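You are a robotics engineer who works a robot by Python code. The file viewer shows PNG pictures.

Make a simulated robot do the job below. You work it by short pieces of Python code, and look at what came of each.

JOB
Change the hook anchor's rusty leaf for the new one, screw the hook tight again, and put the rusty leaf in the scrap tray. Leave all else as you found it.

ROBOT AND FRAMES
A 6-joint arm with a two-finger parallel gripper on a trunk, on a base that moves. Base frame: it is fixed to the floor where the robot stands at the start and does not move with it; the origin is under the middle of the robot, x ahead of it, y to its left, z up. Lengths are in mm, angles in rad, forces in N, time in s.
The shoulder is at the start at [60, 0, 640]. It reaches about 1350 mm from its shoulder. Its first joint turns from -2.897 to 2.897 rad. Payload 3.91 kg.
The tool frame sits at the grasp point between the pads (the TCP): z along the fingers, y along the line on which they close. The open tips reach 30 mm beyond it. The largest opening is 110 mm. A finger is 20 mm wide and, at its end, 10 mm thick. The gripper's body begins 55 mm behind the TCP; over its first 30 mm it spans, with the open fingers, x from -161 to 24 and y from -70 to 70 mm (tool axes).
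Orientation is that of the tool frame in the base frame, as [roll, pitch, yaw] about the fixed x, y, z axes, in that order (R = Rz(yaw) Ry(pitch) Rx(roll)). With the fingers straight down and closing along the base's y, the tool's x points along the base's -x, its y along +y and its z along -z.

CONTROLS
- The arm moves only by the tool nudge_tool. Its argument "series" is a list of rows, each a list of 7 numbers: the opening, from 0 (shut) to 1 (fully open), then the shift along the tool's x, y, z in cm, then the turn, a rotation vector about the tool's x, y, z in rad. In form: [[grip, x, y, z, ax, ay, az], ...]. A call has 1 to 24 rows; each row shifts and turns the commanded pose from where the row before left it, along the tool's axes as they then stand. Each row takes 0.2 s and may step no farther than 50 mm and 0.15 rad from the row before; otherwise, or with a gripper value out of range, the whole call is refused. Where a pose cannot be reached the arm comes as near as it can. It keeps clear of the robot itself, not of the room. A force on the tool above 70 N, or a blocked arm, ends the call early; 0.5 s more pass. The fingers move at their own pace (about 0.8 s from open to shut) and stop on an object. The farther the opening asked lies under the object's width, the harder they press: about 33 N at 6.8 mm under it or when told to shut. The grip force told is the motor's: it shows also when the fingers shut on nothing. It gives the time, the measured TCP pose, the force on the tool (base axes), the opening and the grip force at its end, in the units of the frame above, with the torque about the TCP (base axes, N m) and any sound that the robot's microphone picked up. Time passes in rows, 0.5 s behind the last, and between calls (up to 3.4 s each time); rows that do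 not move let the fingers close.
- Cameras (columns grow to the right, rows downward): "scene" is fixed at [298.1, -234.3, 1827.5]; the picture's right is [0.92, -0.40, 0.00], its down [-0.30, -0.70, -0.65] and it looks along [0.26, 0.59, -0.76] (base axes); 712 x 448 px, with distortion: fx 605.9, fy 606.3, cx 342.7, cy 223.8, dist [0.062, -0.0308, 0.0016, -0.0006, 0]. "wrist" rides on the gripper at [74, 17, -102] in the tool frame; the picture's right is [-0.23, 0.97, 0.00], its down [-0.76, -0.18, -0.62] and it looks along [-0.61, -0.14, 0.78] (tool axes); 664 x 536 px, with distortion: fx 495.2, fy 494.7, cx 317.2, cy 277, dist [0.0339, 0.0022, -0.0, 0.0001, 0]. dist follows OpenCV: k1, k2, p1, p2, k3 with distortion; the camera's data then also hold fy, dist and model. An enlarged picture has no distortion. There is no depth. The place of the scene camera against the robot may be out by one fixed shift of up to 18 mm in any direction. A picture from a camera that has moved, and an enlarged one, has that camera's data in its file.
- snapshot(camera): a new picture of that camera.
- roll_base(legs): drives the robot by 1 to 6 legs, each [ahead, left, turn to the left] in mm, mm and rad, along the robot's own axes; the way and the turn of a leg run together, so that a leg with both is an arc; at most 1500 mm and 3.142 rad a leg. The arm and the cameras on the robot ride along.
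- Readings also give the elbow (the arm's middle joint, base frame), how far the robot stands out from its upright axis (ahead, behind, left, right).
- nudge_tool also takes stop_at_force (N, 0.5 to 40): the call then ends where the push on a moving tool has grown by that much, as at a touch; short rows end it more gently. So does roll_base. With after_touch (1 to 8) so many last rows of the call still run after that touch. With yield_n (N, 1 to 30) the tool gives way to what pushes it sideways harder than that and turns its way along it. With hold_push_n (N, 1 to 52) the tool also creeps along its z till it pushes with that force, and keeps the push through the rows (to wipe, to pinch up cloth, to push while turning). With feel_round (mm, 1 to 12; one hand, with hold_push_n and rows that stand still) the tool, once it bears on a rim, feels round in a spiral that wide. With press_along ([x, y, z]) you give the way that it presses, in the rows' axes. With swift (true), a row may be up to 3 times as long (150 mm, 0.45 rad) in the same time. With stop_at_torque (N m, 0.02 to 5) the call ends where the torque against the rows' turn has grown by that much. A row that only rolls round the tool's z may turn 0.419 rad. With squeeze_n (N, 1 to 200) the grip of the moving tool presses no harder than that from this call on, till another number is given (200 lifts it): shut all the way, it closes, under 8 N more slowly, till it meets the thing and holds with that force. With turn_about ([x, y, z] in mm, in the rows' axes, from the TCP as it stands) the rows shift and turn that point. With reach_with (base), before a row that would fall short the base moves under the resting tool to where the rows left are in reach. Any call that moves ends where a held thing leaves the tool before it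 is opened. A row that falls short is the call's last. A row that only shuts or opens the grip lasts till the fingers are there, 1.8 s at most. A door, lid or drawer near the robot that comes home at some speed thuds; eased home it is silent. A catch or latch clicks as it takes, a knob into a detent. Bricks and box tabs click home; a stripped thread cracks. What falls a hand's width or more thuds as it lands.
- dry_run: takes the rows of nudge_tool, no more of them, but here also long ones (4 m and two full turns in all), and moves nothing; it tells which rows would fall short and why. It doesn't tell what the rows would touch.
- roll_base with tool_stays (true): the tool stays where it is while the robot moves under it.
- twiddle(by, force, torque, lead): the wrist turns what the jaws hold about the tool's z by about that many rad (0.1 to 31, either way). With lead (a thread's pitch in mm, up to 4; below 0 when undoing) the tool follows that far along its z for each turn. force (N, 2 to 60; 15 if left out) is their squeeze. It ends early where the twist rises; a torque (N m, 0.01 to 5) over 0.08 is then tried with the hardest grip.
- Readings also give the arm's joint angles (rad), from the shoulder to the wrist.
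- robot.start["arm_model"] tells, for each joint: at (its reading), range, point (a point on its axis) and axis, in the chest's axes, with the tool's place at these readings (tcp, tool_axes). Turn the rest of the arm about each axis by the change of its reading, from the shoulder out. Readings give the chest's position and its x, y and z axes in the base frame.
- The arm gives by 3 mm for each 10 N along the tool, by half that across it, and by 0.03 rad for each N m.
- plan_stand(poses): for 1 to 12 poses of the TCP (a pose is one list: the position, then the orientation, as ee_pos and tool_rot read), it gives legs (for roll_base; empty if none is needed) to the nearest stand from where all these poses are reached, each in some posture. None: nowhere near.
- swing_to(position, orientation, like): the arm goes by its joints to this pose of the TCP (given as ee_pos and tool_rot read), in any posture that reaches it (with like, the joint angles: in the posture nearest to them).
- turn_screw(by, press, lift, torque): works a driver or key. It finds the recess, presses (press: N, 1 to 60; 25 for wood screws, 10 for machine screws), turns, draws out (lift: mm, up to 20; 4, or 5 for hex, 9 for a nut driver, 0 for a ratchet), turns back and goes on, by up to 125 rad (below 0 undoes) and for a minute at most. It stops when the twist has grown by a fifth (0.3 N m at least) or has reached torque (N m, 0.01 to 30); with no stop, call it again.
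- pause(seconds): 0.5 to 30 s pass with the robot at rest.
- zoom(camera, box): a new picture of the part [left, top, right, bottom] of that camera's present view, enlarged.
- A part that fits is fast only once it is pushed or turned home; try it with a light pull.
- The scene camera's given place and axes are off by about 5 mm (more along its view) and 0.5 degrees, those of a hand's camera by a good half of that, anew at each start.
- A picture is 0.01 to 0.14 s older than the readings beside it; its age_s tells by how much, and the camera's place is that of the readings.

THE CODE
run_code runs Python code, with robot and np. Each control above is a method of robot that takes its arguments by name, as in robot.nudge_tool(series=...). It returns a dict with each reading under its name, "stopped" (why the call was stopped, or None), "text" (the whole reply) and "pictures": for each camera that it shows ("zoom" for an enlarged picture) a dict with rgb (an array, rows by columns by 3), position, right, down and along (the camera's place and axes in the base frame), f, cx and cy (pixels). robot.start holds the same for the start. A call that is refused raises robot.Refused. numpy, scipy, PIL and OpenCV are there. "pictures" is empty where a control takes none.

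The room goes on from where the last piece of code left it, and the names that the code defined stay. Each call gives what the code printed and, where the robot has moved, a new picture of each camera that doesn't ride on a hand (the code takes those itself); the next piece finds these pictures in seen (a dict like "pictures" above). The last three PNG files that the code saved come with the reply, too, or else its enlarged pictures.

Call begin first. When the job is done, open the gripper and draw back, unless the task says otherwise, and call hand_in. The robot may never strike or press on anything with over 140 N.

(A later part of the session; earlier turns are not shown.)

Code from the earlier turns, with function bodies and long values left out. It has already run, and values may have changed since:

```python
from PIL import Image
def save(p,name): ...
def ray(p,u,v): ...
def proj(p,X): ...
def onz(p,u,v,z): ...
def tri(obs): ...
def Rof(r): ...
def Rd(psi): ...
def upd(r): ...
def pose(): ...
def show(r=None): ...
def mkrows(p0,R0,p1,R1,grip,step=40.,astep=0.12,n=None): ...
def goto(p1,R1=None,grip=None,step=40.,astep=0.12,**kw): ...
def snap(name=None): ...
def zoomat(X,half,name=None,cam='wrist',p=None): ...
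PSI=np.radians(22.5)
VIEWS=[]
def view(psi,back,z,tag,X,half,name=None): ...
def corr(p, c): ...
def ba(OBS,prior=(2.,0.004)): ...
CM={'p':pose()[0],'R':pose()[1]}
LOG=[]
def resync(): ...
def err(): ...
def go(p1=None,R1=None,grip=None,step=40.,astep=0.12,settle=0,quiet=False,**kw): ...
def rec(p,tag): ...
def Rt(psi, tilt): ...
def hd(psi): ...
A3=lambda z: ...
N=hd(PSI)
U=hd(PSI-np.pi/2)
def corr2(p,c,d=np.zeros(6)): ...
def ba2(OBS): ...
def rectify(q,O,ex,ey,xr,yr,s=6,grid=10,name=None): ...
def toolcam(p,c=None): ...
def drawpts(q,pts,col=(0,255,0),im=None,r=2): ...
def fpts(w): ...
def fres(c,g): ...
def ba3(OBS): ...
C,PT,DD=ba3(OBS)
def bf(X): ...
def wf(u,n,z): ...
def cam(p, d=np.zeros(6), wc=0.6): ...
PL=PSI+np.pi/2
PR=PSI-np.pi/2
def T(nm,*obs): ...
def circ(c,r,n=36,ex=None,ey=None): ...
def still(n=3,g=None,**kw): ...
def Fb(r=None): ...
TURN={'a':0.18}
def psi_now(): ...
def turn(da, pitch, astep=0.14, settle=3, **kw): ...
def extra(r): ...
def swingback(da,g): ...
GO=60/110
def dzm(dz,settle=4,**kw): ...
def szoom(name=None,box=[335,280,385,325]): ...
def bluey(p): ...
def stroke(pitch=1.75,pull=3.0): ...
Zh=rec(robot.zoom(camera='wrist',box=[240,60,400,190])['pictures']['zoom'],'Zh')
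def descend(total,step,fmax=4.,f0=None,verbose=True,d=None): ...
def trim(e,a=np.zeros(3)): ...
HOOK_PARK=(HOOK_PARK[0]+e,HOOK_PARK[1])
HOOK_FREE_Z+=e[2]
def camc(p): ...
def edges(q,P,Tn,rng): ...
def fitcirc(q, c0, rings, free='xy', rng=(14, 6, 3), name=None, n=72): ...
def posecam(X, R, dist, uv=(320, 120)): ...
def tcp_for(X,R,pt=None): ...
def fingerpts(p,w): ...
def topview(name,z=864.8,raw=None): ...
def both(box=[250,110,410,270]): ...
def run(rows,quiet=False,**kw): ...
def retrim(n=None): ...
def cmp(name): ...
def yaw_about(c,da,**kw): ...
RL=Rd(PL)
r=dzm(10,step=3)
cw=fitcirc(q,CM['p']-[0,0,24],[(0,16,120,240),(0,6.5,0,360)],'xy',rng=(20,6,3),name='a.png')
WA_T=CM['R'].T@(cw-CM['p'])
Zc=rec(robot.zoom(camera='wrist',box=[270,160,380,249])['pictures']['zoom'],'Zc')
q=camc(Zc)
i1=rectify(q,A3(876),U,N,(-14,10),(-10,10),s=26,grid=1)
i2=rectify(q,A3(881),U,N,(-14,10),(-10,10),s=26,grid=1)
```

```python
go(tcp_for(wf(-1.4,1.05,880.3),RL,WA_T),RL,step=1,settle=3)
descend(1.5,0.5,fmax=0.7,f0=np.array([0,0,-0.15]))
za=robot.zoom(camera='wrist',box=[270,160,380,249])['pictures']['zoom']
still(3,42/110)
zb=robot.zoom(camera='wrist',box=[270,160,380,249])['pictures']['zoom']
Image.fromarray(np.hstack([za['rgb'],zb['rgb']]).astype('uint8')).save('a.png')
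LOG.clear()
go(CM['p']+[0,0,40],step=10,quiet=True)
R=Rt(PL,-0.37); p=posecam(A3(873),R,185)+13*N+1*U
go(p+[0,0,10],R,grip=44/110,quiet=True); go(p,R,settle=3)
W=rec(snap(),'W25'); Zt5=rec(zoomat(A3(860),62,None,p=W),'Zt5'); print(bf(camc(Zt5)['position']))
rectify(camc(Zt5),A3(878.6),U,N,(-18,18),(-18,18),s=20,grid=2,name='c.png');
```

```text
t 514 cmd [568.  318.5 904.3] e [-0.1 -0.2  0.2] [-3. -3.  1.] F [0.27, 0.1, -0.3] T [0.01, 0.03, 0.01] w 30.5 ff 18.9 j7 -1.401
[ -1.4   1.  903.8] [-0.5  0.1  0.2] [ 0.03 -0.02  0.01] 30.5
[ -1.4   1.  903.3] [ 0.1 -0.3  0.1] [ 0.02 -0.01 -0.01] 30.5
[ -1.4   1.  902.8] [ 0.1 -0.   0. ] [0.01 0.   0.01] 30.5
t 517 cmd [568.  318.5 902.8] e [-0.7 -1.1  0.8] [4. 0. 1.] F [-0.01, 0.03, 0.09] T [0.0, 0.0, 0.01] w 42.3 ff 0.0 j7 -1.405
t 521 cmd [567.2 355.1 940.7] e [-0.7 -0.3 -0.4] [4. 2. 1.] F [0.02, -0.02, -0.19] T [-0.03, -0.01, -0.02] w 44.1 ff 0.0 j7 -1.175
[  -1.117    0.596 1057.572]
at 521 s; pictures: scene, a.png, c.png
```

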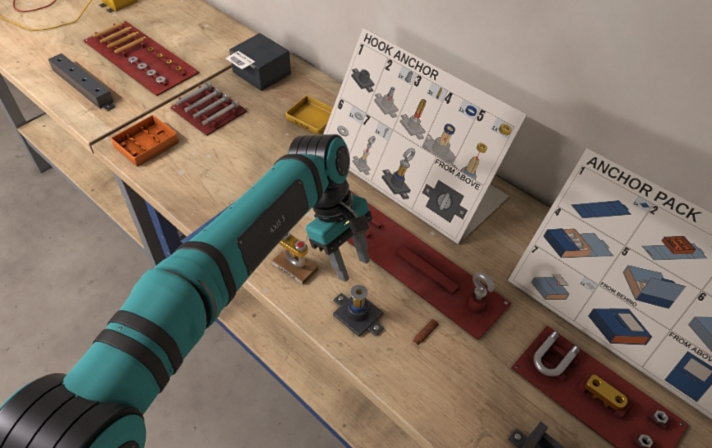

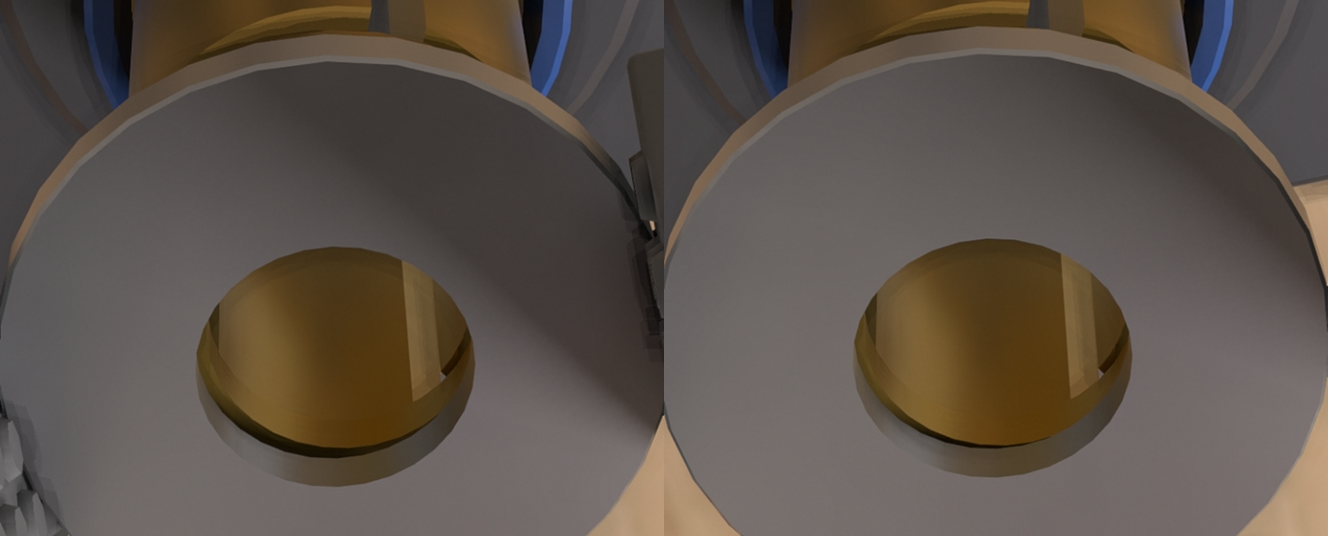

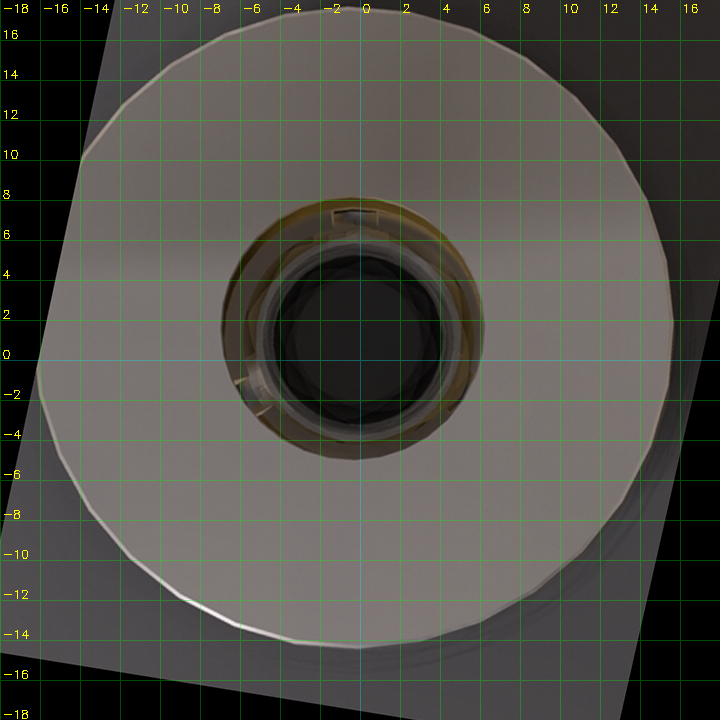

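```python
go(wf(20,40,990),RL,grip=40/110,quiet=True)
go(wf(154,170.5,975),RL,settle=1)
go(wf(154,170.5,930),RL,step=15,settle=1)
go(wf(154,170.5,897),RL,step=8,settle=3)
retrim()
Zk=rec(robot.zoom(camera='wrist',box=[200,70,460,340])['pictures']['zoom'],'Zk'); q=camc(Zk)
Image.fromarray(drawpts(q,np.r_[circ(wf(154.2,170.6,839.7),15),circ(wf(154.2,170.6,855),11)],r=1)).save('a.png')
szoom('b.png',[445,255,515,325]); print(bf(HOOK_PARK[0]))
```

```text
t 524 cmd [784.1 239.8 975. ] e [ 0.5  0.2 -0.3] [1. 2. 2.] F [-0.1, -0.6, 0.0] T [0.02, -0.01, -0.04] w 40.3 ff 0.0 j7 -1.646
t 525 cmd [784.1 239.8 930. ] e [0.4 0.4 1.6] [1. 2. 2.] F [-0.8, -1.2, 0.1] T [0.02, 0.0, -0.01] w 40.3 ff 0.0 j7 -1.646
t 527 cmd [784.1 239.8 897. ] e [-0.3 -0.2  0.3] [1. 2. 2.] F [-0.28, 0.15, -0.47] T [-0.01, 0.02, 0.04] w 40.3 ff 0.0 j7 -1.646
retrim 7 5 [-0.08 -0.27  0.12] [2.8 1.6 1.2]
[154.459 170.724 893.605]
at 527 s; pictures: scene, a.png, b.png
```

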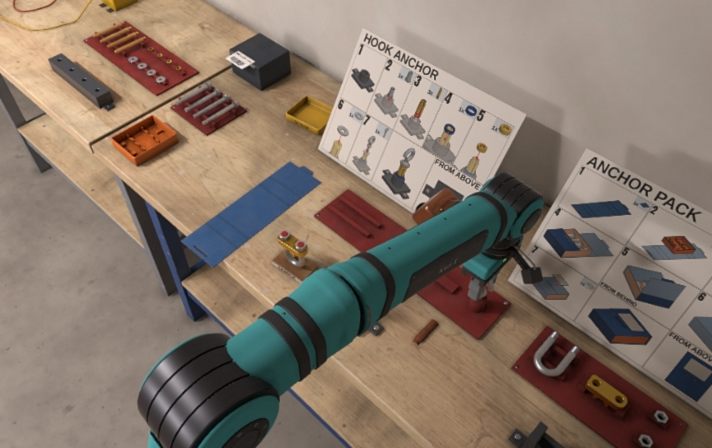

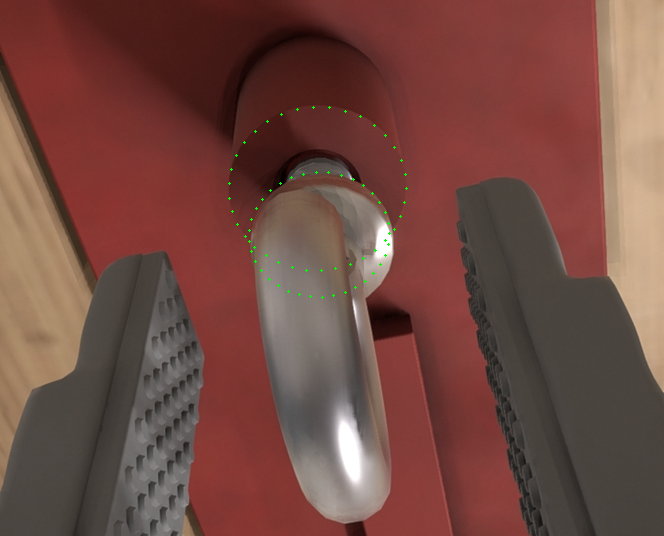

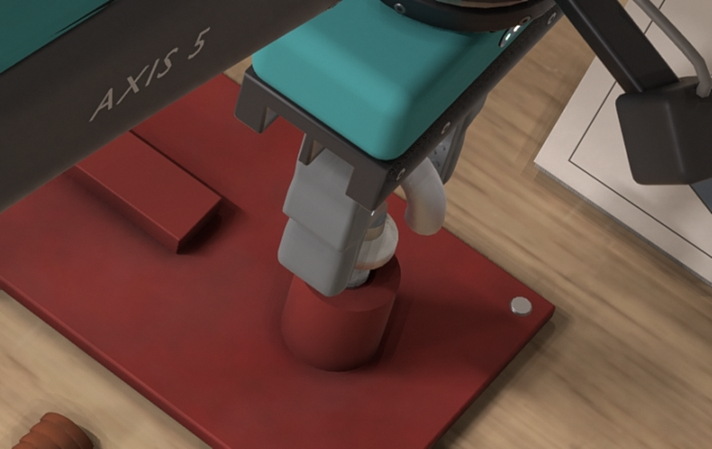

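```python
go(wf(154.2,170.3,895.5),RL,step=2,settle=2)
still(2,0.0,squeeze_n=200); r=still(3); print(Fb())
for d in (5,15,35):
    r=dzm(d,step=4); print(Fb(),r['gripper_width'])
Zh3=rec(robot.zoom(camera='wrist',box=[240,60,400,190])['pictures']['zoom'],'Zh3')
ex,ey=np.eye(3)[:2]
pts=np.r_[circ([0,0,89],5.3,24,ex,ey),circ([0,0,60],6,24,ex,ey),circ([0,0,40],11,36,ex,ey)]
Image.fromarray(np.hstack([drawpts(toolcam(Zh3),pts,r=1),drawpts(toolcam(Zh),pts,r=1)])).save('a.png')
szoom('b.png',[445,245,515,315]);
```

```text
t 528 cmd [783.9 239.6 895.5] e [-0.5 -0.6  0.5] [1. 2. 2.] F [0.21, -0.46, -0.47] T [0.02, 0.01, 0.0] w 40.3 ff 0.0 j7 -1.648
t 528 cmd [783.9 239.6 895.5] e [ 0.5  0.9 -0.9] [-3. -6.  2.] F [0.22, -0.16, 0.19] T [-0.02, 0.01, 0.02] w 10.8 ff 33.2 j7 -1.642
t 529 cmd [783.9 239.6 895.5] e [ 0.6  0.8 -0.9] [-3. -6.  2.] F [0.14, 0.44, -0.27] T [0.04, 0.04, 0.02] w 10.8 ff 33.4 j7 -1.642
[-0.353  0.298 -0.27 ]
[-0.013 -0.189 -1.31 ] 10.8
[-0.114 -0.039 -1.03 ] 10.8
[ 0.01  -0.264 -1.15 ] 10.8
at 535 s; pictures: scene, a.png, b.png
```

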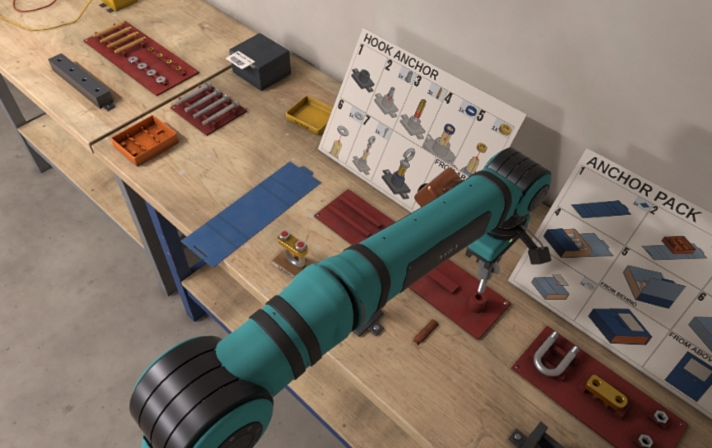

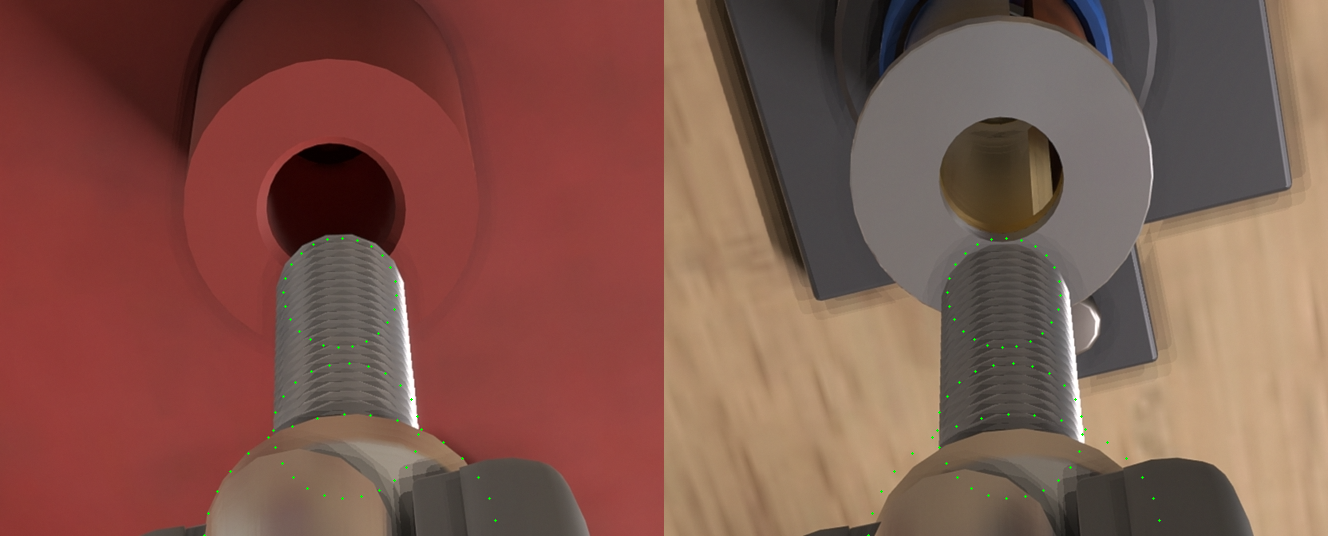

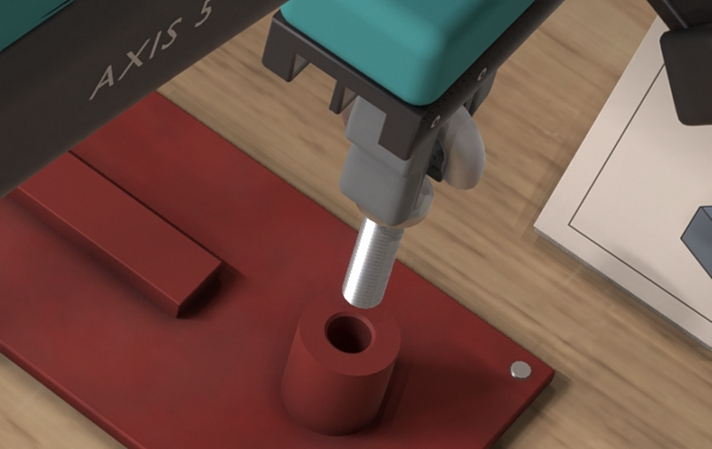

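```python
LOG.clear()
go(CM['p']+[0,0,55],step=15,quiet=True)
go(wf(-0.3,0.5,1005),RL,step=20,settle=1)
go(wf(-0.3,0.5,992),RL,step=5,settle=3)
Zk=rec(robot.zoom(camera='wrist',box=[240,60,400,190])['pictures']['zoom'],'Zk'); q=camc(Zk)
cw=fitcirc(q,wf(0,0.5,878.6),[(0,16,-100,100),(0,6.5,-110,110)],'xyz',rng=(20,6,3))
cw=fitcirc(q,wf(0,0.5,878.6),[(0,6.5,-110,110),(0,16,80,140),(0,16,220,280)],'xy',rng=(20,6,3),name='a.png')
print(np.mean([l[2] for l in LOG],0))
```

```text
t 539 cmd [ 567.9  317.3 1005. ] e [1.6 0.5 0.1] [-5.  1.  1.] F [0.0, 0.0, -1.2] T [-0.03, 0.0, 0.02] w 10.8 ff 33.2 j7 -1.405
t 540 cmd [567.9 317.3 992. ] e [-0.  -0.8 -0.7] [-4.  3.  1.] F [0.15, 0.01, -1.42] T [0.01, 0.01, 0.02] w 10.8 ff 33.4 j7 -1.405
fit [ -0.5    0.36 879.04] n 78 / 84 med px 0.29
fit [ -0.62   0.39 878.6 ] n 66 / 68 med px 0.23
[ 0.486 -0.632 -0.367]
at 540 s; pictures: scene, a.png
```

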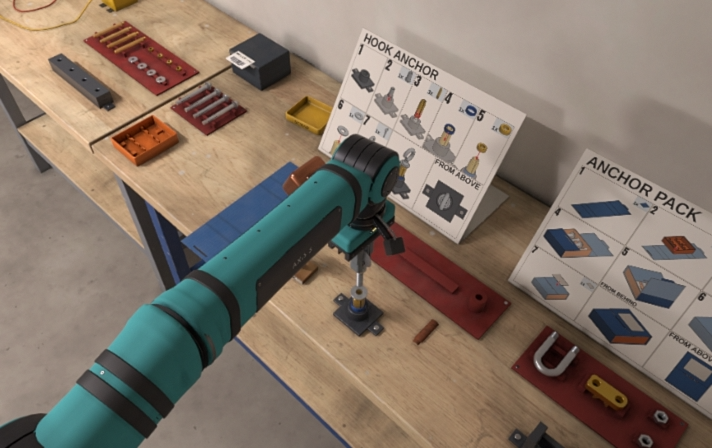

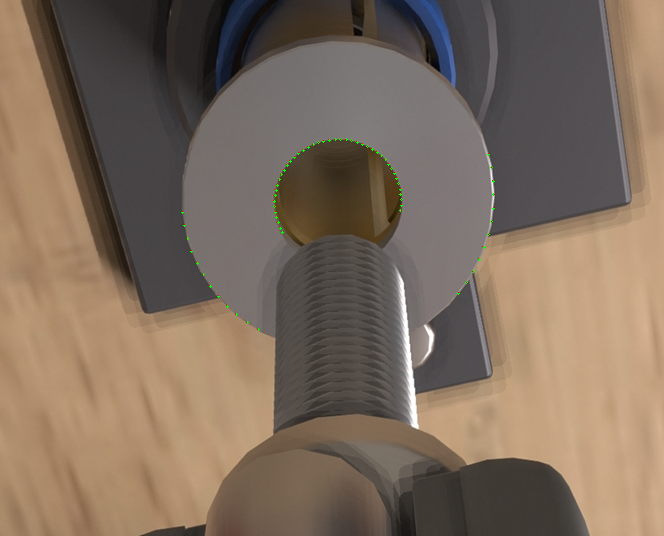

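```python
go(wf(-0.5,0.15,972),RL,step=5,settle=3)
za=robot.zoom(camera='wrist',box=[240,60,400,190])['pictures']['zoom']
F0=np.array([0,0,-1.25])
ok=descend(12,1.5,fmax=2,f0=F0)
zb=robot.zoom(camera='wrist',box=[240,60,400,190])['pictures']['zoom']
Image.fromarray(np.hstack([za['rgb'],zb['rgb']]).astype('uint8')).save('a.png')
szoom('b.png',[335,265,385,320]);
```

```text
t 542 cmd [567.5 317.4 972. ] e [ 0.1  0.6 -0.7] [-4.  3.  1.] F [0.13, 0.01, -1.17] T [-0.01, -0.01, -0.03] w 10.8 ff 33.0 j7 -1.407
[ -0.5   0.1 970.5] [ 0.1  0.5 -0.2] [-0.03  0.01  0.  ] 10.8
[ -0.5   0.1 969. ] [-0.  -0.4 -0.3] [-0.02  0.01  0.  ] 10.8
[ -0.5   0.1 967.5] [-0.3 -0.   0. ] [0.01 0.03 0.02] 10.8
[ -0.5   0.1 966. ] [ 0.  -0.1  0.3] [ 0.02 -0.04  0.01] 10.8
[ -0.5   0.1 964.5] [-0.2 -0.5 -0.1] [ 0.    0.04 -0.05] 10.8
[ -0.5   0.1 963. ] [ 0.3 -0.4 -0.1] [0.   0.   0.01] 10.8
[ -0.5   0.1 961.5] [-0.3 -0.2 -0. ] [-0.01  0.05  0.  ] 10.8
[ -0.5   0.1 960. ] [0.  0.3 0.1] [-0.02  0.    0.  ] 10.8
at 549 s; pictures: scene, a.png, b.png
```

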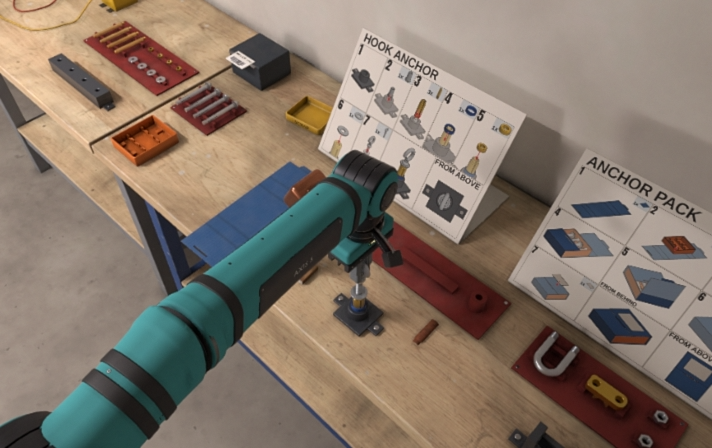

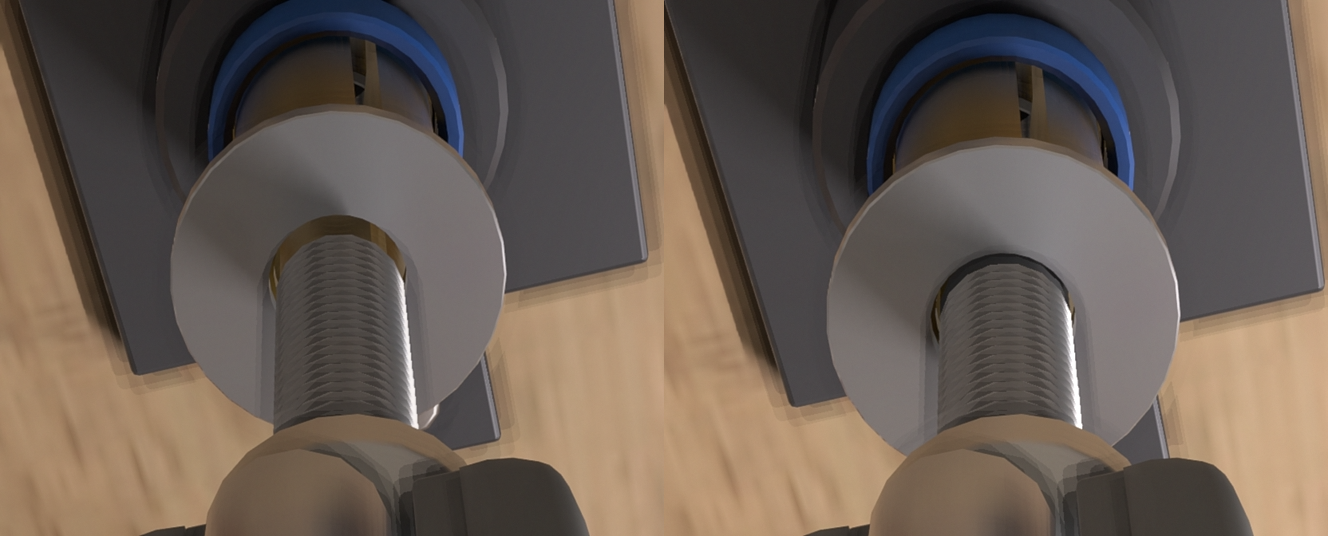

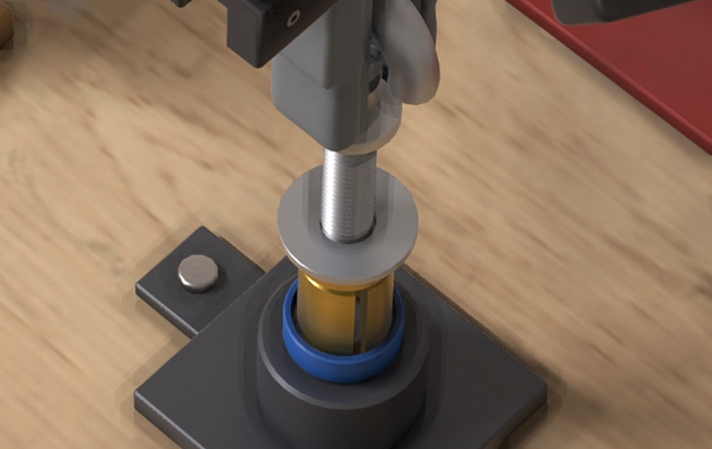

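```python
print(HOOK_FREE_Z)
ok=descend(25,5,fmax=2,f0=F0) and descend(12,1,fmax=3,f0=F0)
save(robot.zoom(camera='wrist',box=[220,60,440,260])['pictures']['zoom'],'a.png')
szoom('b.png',[335,265,385,320]);
```

```text
926.2926700937346
[ -0.5   0.1 955. ] [-0.1 -0.2  0.2] [ 0.02 -0.04 -0.01] 10.8
[ -0.5   0.1 950. ] [-0.1 -0.2  0.2] [0.03 0.   0.01] 10.8
[ -0.5   0.1 945. ] [-0.1  0.5  0. ] [ 0.    0.03 -0.01] 10.8
[ -0.5   0.1 940. ] [ 0.1 -0.1 -0.1] [-0.03 -0.01 -0.02] 10.8
[ -0.5   0.1 935. ] [ 0.  -0.1  0.1] [ 0.   -0.01  0.02] 10.8
[ -0.5   0.1 934. ] [-0.2 -0.2  0.2] [ 0.02  0.   -0.01] 10.8
[ -0.5   0.1 933. ] [ 0.1 -0.   0.1] [ 0.   -0.02  0.02] 10.8
[ -0.5   0.1 932. ] [ 0.2 -0.2  0.4] [-0.04 -0.02  0.01] 10.8
[ -0.5   0.1 931. ] [ 0.1 -0.   0. ] [0.   0.03 0.03] 10.8
[ -0.5   0.1 930. ] [-0.3 -0.1  0.2] [ 0.    0.01 -0.01] 10.8
[ -0.5   0.1 929. ] [ 0.2 -0.2 -0.1] [-0.01  0.   -0.03] 10.8
[ -0.5   0.1 928. ] [0.3 0.3 0.2] [-0.01  0.01  0.03] 10.8
[ -0.5   0.1 927. ] [ 0.   0.1 -0.7] [ 0.   -0.01 -0.04] 10.8
[ -0.5   0.1 926. ] [-0.4 -0.6  1.2] [0.  0.1 0. ] 10.8
[ -0.5   0.1 925. ] [-1.3 -0.1  4.1] [0.19 0.06 0.03] 10.8
at 564 s; pictures: scene, a.png, b.png
```

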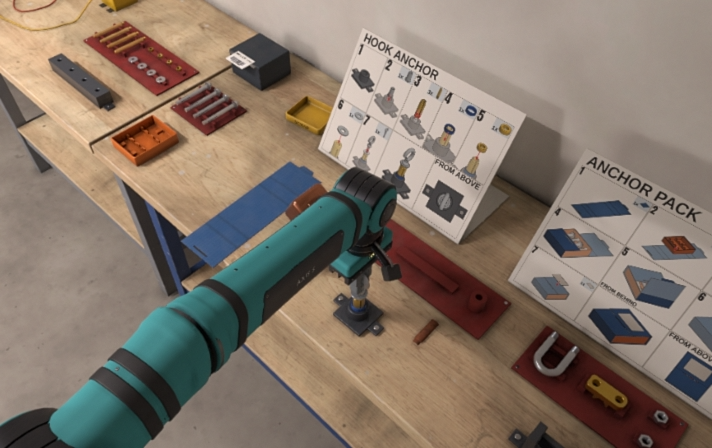

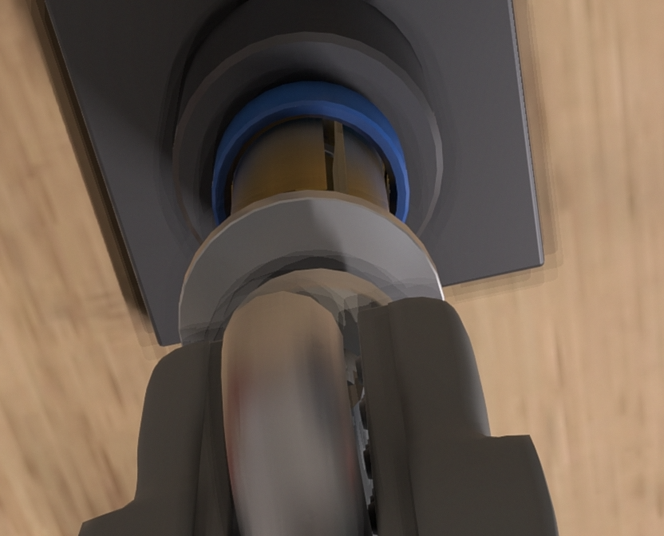

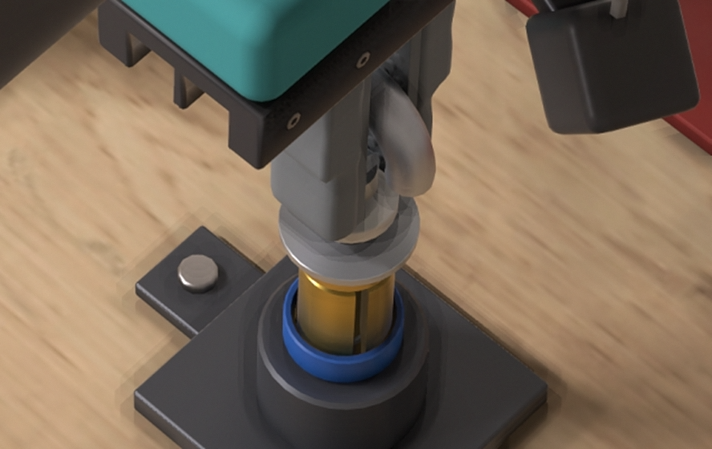

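```python
TURN['in']=0
for k in range(4):
    r=turn(-np.pi/4,1.75,astep=0.12); TURN['in']+=np.pi/4; extra(r)
dn=szoom(); r=dzm(4.0,settle=8); f2=Fb(); up=szoom(); print('pull',f2,'ring moved',bluey(up)-bluey(dn))
Image.fromarray(np.hstack([dn['rgb'],up['rgb']]).astype('uint8')).save('a.png')
dzm(-3.5,settle=3); print(Fb(),bf(CM['p']),err())
```

```text
t 566 cmd [567.5 317.4 924.8] e [1.4 0.2 1. ] [-2. -1. -3.] F [0.07, -0.53, 3.68] T [-0.05, -0.02, 0.05] w 10.8 ff 33.1 j7 -0.616
t 568 cmd [567.5 317.4 924.6] e [1.4 0.2 1. ] [-5.  3. -6.] F [0.66, -0.82, 3.42] T [-0.03, -0.02, 0.0] w 10.8 ff 33.4 j7 0.175
t 570 cmd [567.5 317.4 924.3] e [1.4 0.5 1.1] [-4.  2.  0.] F [0.41, -0.59, 1.54] T [0.02, -0.02, 0.02] w 10.8 ff 33.1 j7 0.956
t 572 cmd [567.5 317.4 924.1] e [-1.   0.7  2.7] [-3. -2. -4.] F [0.45, -0.92, 1.3] T [-0.05, -0.1, 0.04] w 10.8 ff 33.0 j7 1.744
pull [ 0.147 -0.245 -2.54 ] ring moved [ 1.927 -7.908]
[ 0.026  1.029 -2.03 ] [ -0.5     0.15  924.625] (array([ 0.753, -0.869,  1.575]), array([-0.001, -0.002, -0.002]))
at 575 s; pictures: scene, a.png
```

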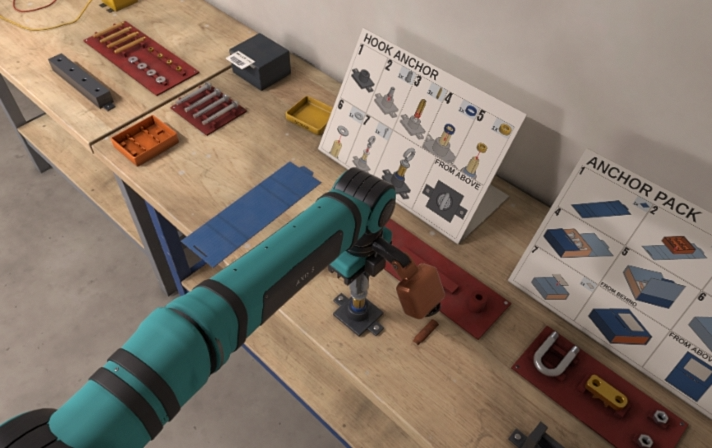

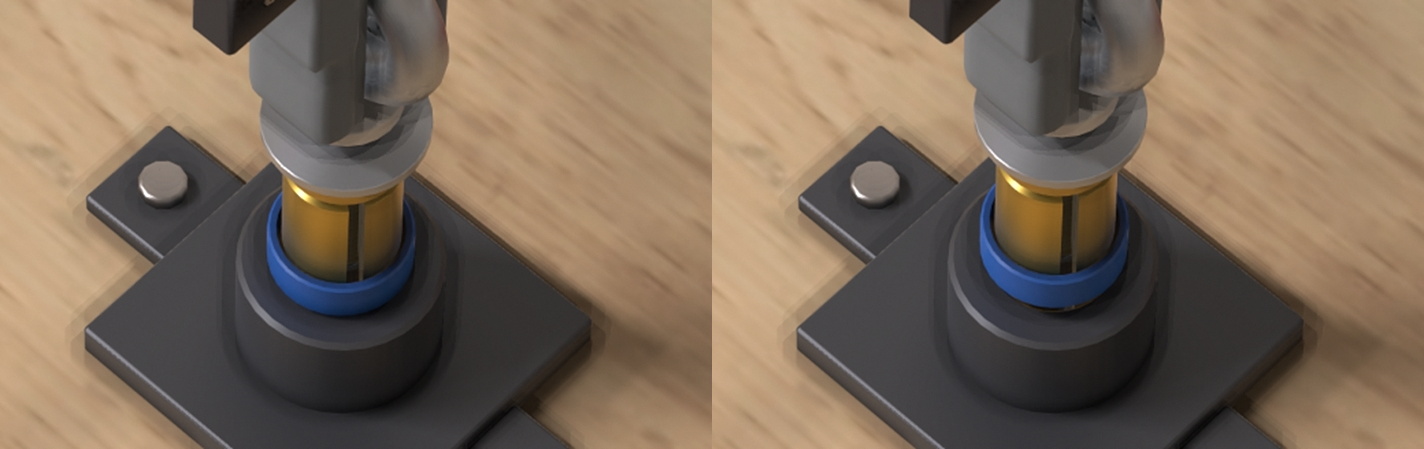

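```python
dzm(-1.0,settle=2); still(2,GO,quiet=True)
def stroke_in(pitch=1.75,tq=0.25):
    swingback(np.pi,GO)
    still(3,0.0,quiet=True); f0=Fb(); psi0=psi_now()
    r=turn(-np.pi,pitch,astep=0.15,settle=3,quiet=True,stop_at_torque=tq); extra(r)
    TURN['in']+=(psi0-psi_now())%(2*np.pi)
    print('turns %.2f'%(TURN['in']/2/np.pi),'z %.1f'%CM['p'][2],f0.round(1),Fb().round(1),r['ft_torque'],r['gripper_width'],err()[0].round(1))
    return r
for k in range(6):
    r=stroke_in()
    if r['stopped']: break
    still(2,GO,quiet=True)
save(robot.zoom(camera='wrist',box=[200,60,460,340])['pictures']['zoom'],'a.png')
szoom('b.png',[335,265,385,320]);
```

```text
turns 1.00 z 922.8 [-0.1  0.1  0.7] [ 0.5  0.4 -0. ] [-0.02, -0.08, 0.03] 10.8 [-0.   1.1  2.3]
turns 1.50 z 921.9 [-0.2 -0.5  0.6] [ 0.4 -0.2 -0.2] [-0.07, -0.03, -0.01] 10.8 [ 0.7 -0.7  2.9]
turns 2.00 z 921.0 [-0.4  0.8 -0.1] [-0.  -0.4 -0. ] [-0.08, -0.04, 0.02] 10.6 [ 0.7 -0.5  1.8]
turns 2.50 z 920.1 [0.3 0.4 0.7] [1.  0.2 0.1] [-0.05, -0.06, 0.02] 10.9 [0.6 0.7 4.2]
turns 3.00 z 919.3 [-0.2 -0.2  0.3] [0.9 0.4 0.3] [-0.03, -0.07, 0.04] 10.9 [-0.8  0.5  4.9]
turns 3.50 z 918.4 [-0.3 -0.5  0.8] [ 0.9  0.1 -0. ] [-0.05, -0.11, 0.03] 10.5 [1.  0.7 5.4]
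at 633 s; pictures: scene, a.png, b.png
```

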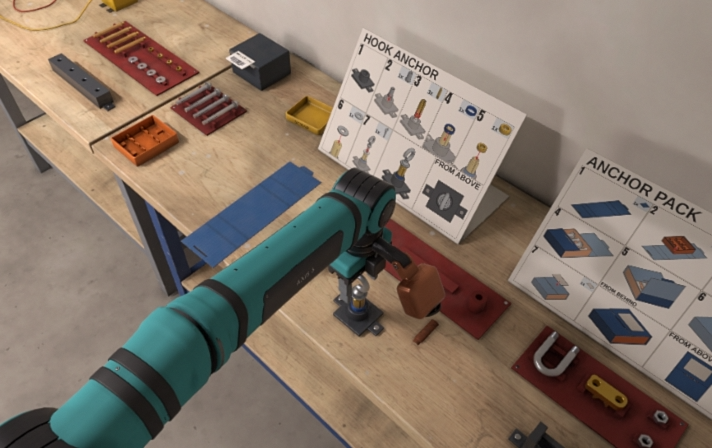

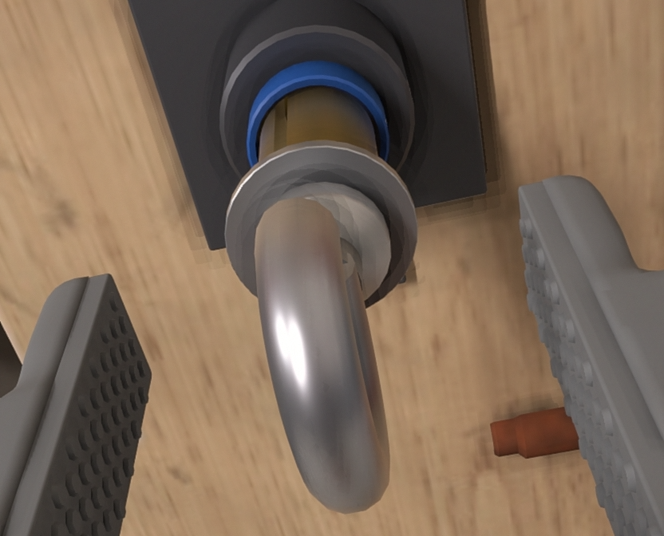

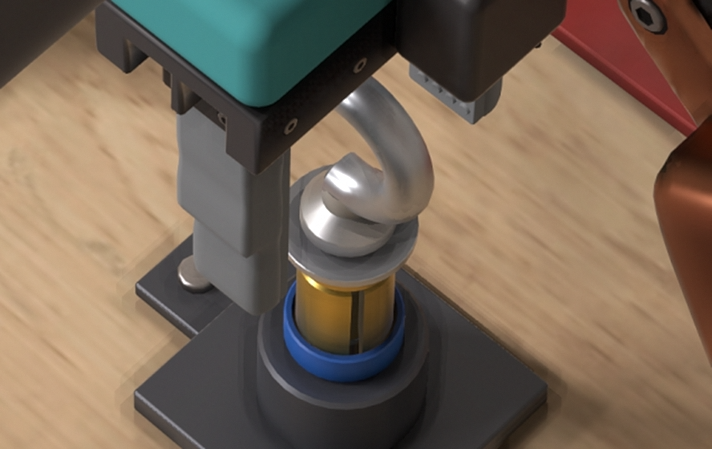

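```python
e=np.mean([l[2] for l in LOG[-3:]],0); print(e); trim(np.array([0,0,e[2]]))
go(wf(-0.3,0.1,922),Rd(PR),settle=1)
for k in range(4):
    r=stroke_in(tq=0.2)
    if r['stopped']: break
    still(2,GO,quiet=True)
print(r['text'])
save(robot.zoom(camera='wrist',box=[200,60,460,340])['pictures']['zoom'],'a.png')
szoom('b.png',[335,265,385,320]); print(np.degrees(psi_now()-PSI))
```

```text
[0.819 0.697 5.067]
t 634 cmd [567.6 317.2 922. ] e [0.9 0.3 0.2] [-3. -1.  5.] F [0.5, -0.9, -0.1] T [0.02, 0.01, -0.02] w 59.4 ff 0.1 j7 1.737
turns 4.00 z 921.1 [ 0.1 -0.3  0.1] [-0.5 -0.7 -0.4] [0.07, 0.09, 0.01] 10.7 [ 0.7 -0.1  1.6]
turns 4.50 z 920.3 [ 0.4 -0.2  0.6] [-0.1 -0.3  0.1] [0.07, 0.09, 0.03] 10.9 [0.8 0.3 2.1]
turns 5.00 z 919.4 [-0.2  0.5  0.8] [-1.6 -1.4  0.4] [0.08, 0.26, 0.1] 10.7 [ 0.7 -0.8  3. ]
STOPPED stopped in row 3: the torque grew by the amount asked; the commanded pose is now the measured one
  >> ['stopped in row 3: the torque grew by the amount asked; the commanded pose is now the measured one']
turns 5.05 z 922.8 [0.5 0.  0.8] [-1.7  0.1  1.4] [0.05, 0.07, -0.03] 10.9 [0. 0. 0.]
time: 668.2
ee_pos: [569.1, 318.3, 922.8]
tool_rot: [3.136, -0.005, -1.478]
force: [-0.6, 1.6, 1.4]
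ft_torque: [0.05, 0.07, -0.03]
gripper_width: 10.9
finger_force: 32.8
joint angles: [-0.559, 0.021, 0.0, 1.82, -0.002, 1.306, -1.105]
elbow: [109.6, 29.5, 1231.8]
joints allow a turn about the tool's z of: [4.014, -1.92]
robot x, y, heading: [2.7, 2.1, -0.004]
stands out: [635.0, 305.0, 482.0, 305.0]
chest position: [61.4, 0.3, 640.0]
chest axes: [[1.0, 0.0, -0.0027], [0.0, 1.0, -0.0011], [0.0027, 0.0011, 1.0]]
stopped in row 3: the torque grew by the amount asked; the commanded pose is now the measured one
72.81683787966433
at 668 s; pictures: scene, a.png, b.png
```

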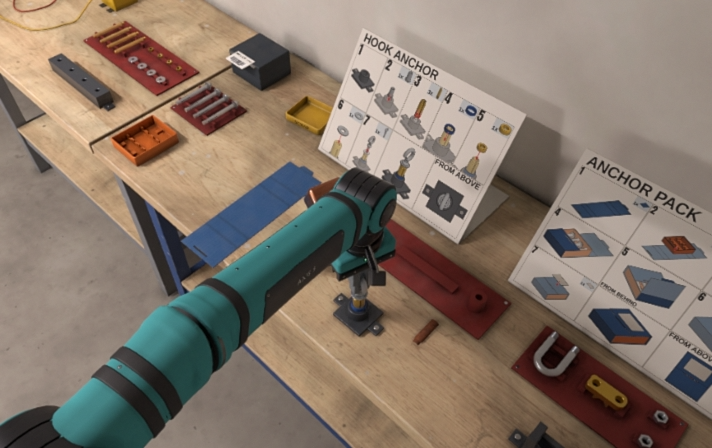

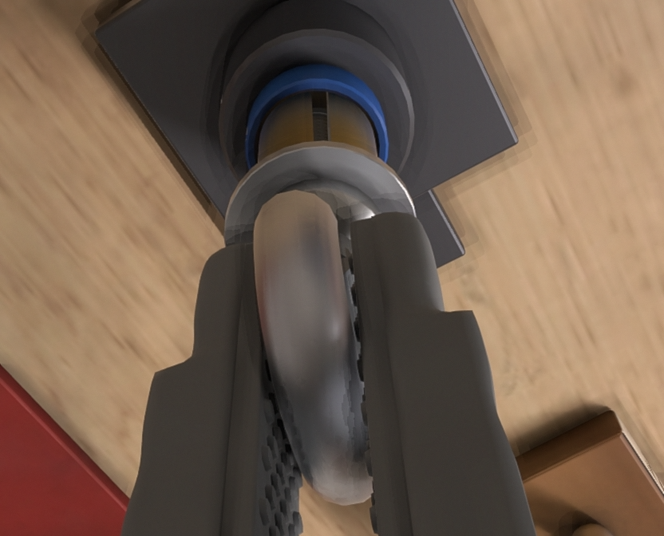

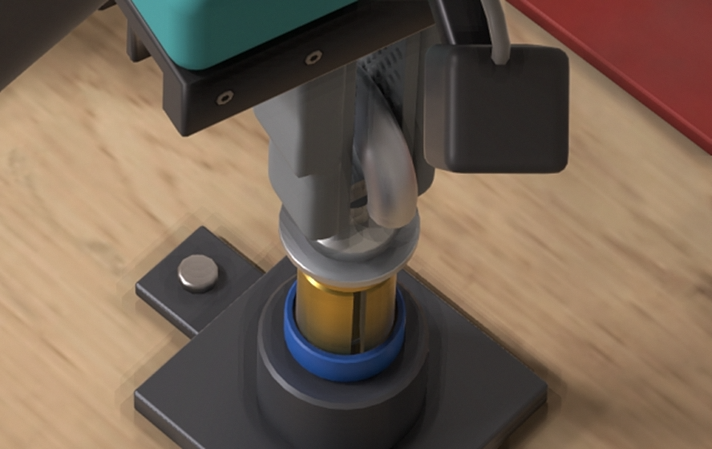

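```python
def tstep(da):
    r=turn(-da,1.5,astep=0.04,settle=1,quiet=True); extra(r)
    R=Rof(r); x=-R[:,0]; pm=np.arctan2(x[1],x[0])
    print('cmd %.1f meas %.1f'%(np.degrees(psi_now()-PSI),np.degrees(pm-PSI)),Fb().round(1),r['ft_torque'],r['gripper_width'],r['finger_force'])
    return r
for k in range(16):
    r=tstep(0.08)
    if r['stopped'] or r['ft_torque'][2]>0.36 or r['gripper_width']>11.8: break
save(robot.zoom(camera='wrist',box=[200,60,460,340])['pictures']['zoom'],'a.png')
szoom('b.png',[335,265,385,320]);
```

```text
cmd 68.2 meas 68.6 [1.1 1.  0.1] [-0.05, -0.11, 0.12] 10.9 33.2
cmd 63.6 meas 64.2 [ 1.5  1.1 -0.2] [-0.06, -0.06, 0.28] 10.9 32.9
cmd 59.1 meas 59.7 [ 2.4 -0.3  0.1] [-0.18, -0.04, 0.26] 10.9 32.6
cmd 54.5 meas 55.3 [-0.3 -0.7 -0.2] [0.03, 0.04, 0.29] 10.9 33.6
cmd 49.9 meas 50.8 [ 0.9  0.2 -0.6] [-0.03, -0.04, 0.31] 10.9 32.7
cmd 45.3 meas 46.0 [ 0.4  0.1 -0.7] [0.06, -0.02, 0.29] 10.9 32.5
cmd 40.7 meas 41.8 [ 2.7  0.7 -0.1] [-0.03, -0.04, 0.33] 10.9 33.5
cmd 36.1 meas 37.1 [ 0.1 -1.  -0.8] [0.0, 0.05, 0.34] 10.9 33.1
cmd 31.6 meas 32.5 [ 0.6 -1.1  0.2] [0.04, 0.05, 0.37] 10.9 33.2
at 676 s; pictures: scene, a.png, b.png
```

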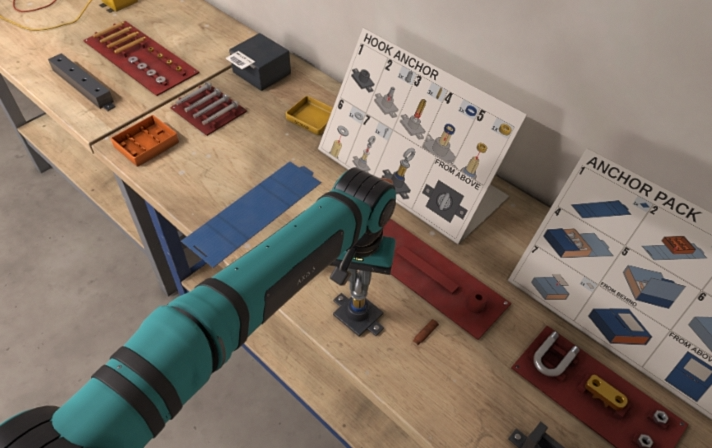

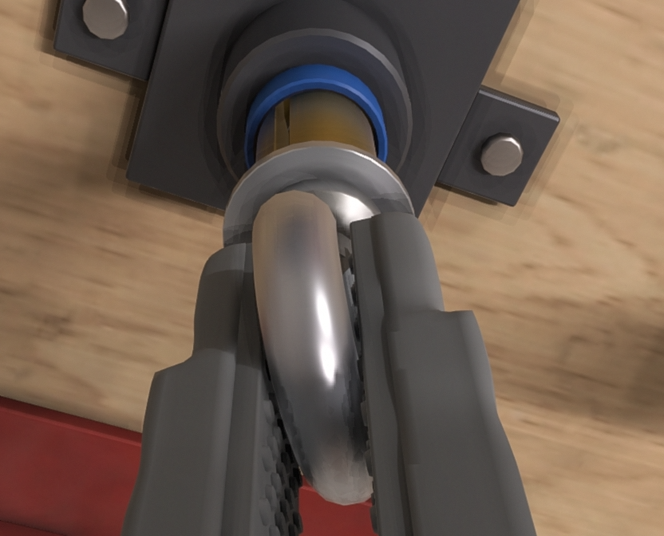

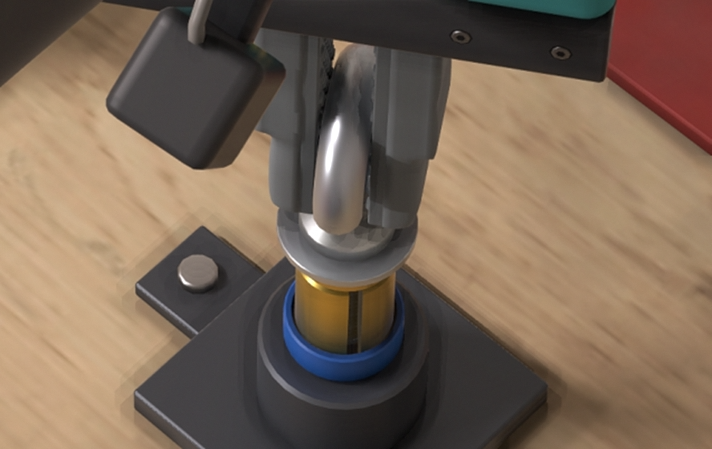

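```python
ims2=[szoom(box=[340,275,380,320])['rgb'][:,170:560]]
for k in range(7):
    r=tstep(0.08)
    if k%3==2: ims2.append(szoom(box=[340,275,380,320])['rgb'][:,170:560])
    if r['stopped'] or r['ft_torque'][2]>0.58 or r['gripper_width']>11.8: break
save(robot.zoom(camera='wrist',box=[200,60,460,340])['pictures']['zoom'],'a.png')
Image.fromarray(np.hstack(ims2).astype('uint8')).save('b.png')
```

```text
cmd 27.0 meas 27.6 [ 0.8 -2.   0. ] [-0.01, 0.05, 0.28] 10.9 32.7
cmd 22.4 meas 23.1 [-1.1 -1.  -1. ] [0.0, 0.0, 0.41] 10.9 32.6
cmd 17.8 meas 18.7 [0.2 3.5 0.2] [0.07, -0.11, 0.43] 10.9 33.0
cmd 13.2 meas 14.3 [-0.6  0.  -0.7] [0.03, 0.04, 0.43] 10.9 33.8
cmd 8.6 meas 9.7 [-0.1 -2.4 -0.3] [0.04, 0.04, 0.47] 10.9 33.0
cmd 4.1 meas 5.2 [-1.6  0.8 -0.7] [0.14, -0.04, 0.52] 10.9 33.1
cmd -0.5 meas 0.6 [ 1.7  1.  -1.8] [0.03, 0.0, 0.65] 11.0 33.2
at 682 s; pictures: scene, a.png, b.png
```

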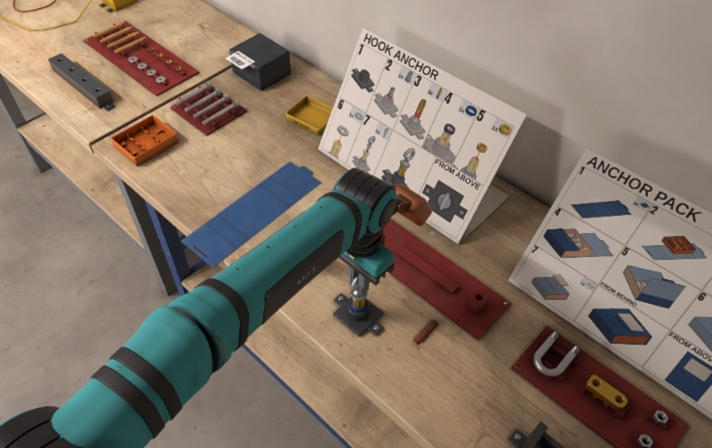

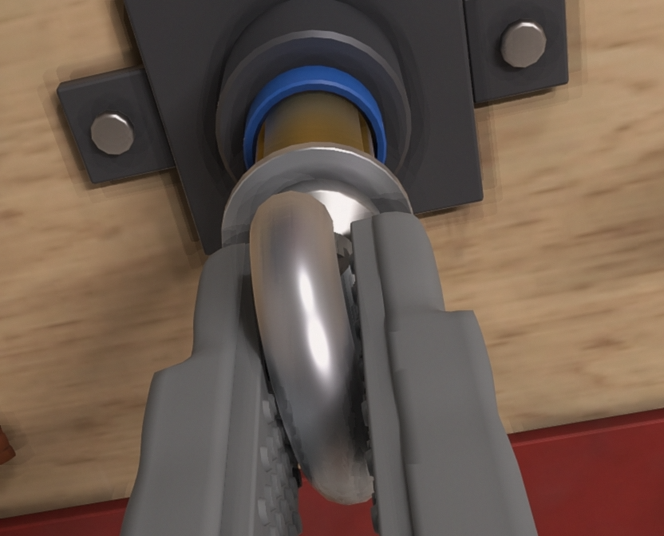

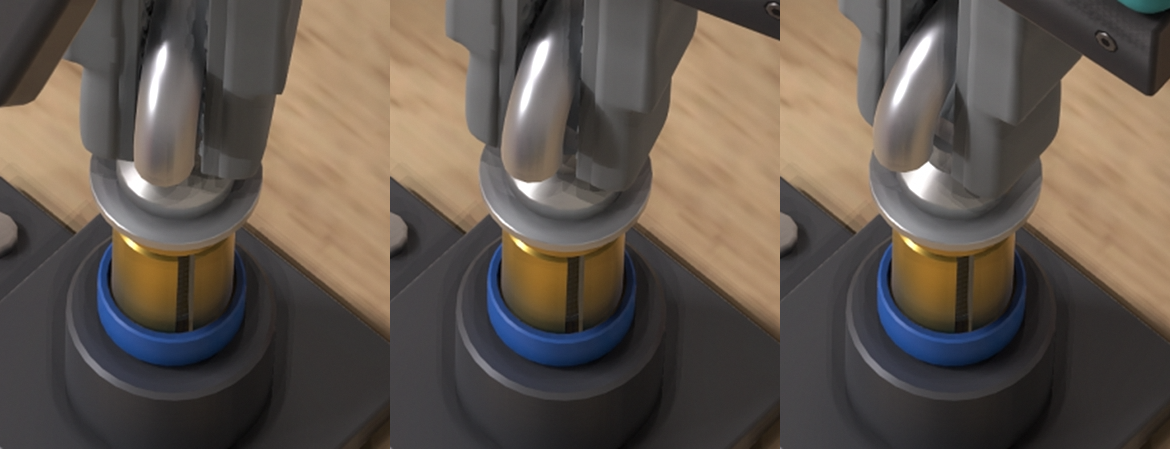

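```python
r=still(4); extra(r)
still(2,GO)
LOG.clear()
go(wf(0,0,921),Rd(PSI),step=2,settle=3)
Wf=rec(snap(),'Wf'); Zf=rec(zoomat(A3(905),130,None,p=Wf),'Zf')
Z14=[v for v in VIEWS if v['tag']=='Z14'][0]
Image.fromarray(np.hstack([Zf['rgb'],Z14['rgb']]).astype('uint8')).save('a.png')
szoom('b.png',[320,265,400,340]);
```

```text
t 683 cmd [569.1 318.3 922.5] e [-1.8 -0.3  0.6] [ 1. -3. 18.] F [1.45, -0.89, 0.2] T [0.01, -0.05, 0.58] w 10.9 ff 33.3 j7 0.161
t 684 cmd [569.1 318.3 922.5] e [-2.1 -0.5  1.1] [-1.  1. -5.] F [0.37, -0.07, -0.31] T [0.0, 0.01, -0.03] w 60.3 ff 0.0 j7 0.18
t 685 cmd [567.6 316.9 921. ] e [-2.2 -1.9  1. ] [-0. -3. -4.] F [-0.01, -0.48, -0.2] T [-0.01, 0.0, -0.01] w 60.3 ff 0.1 j7 0.171
at 685 s; pictures: scene, a.png, b.png
```

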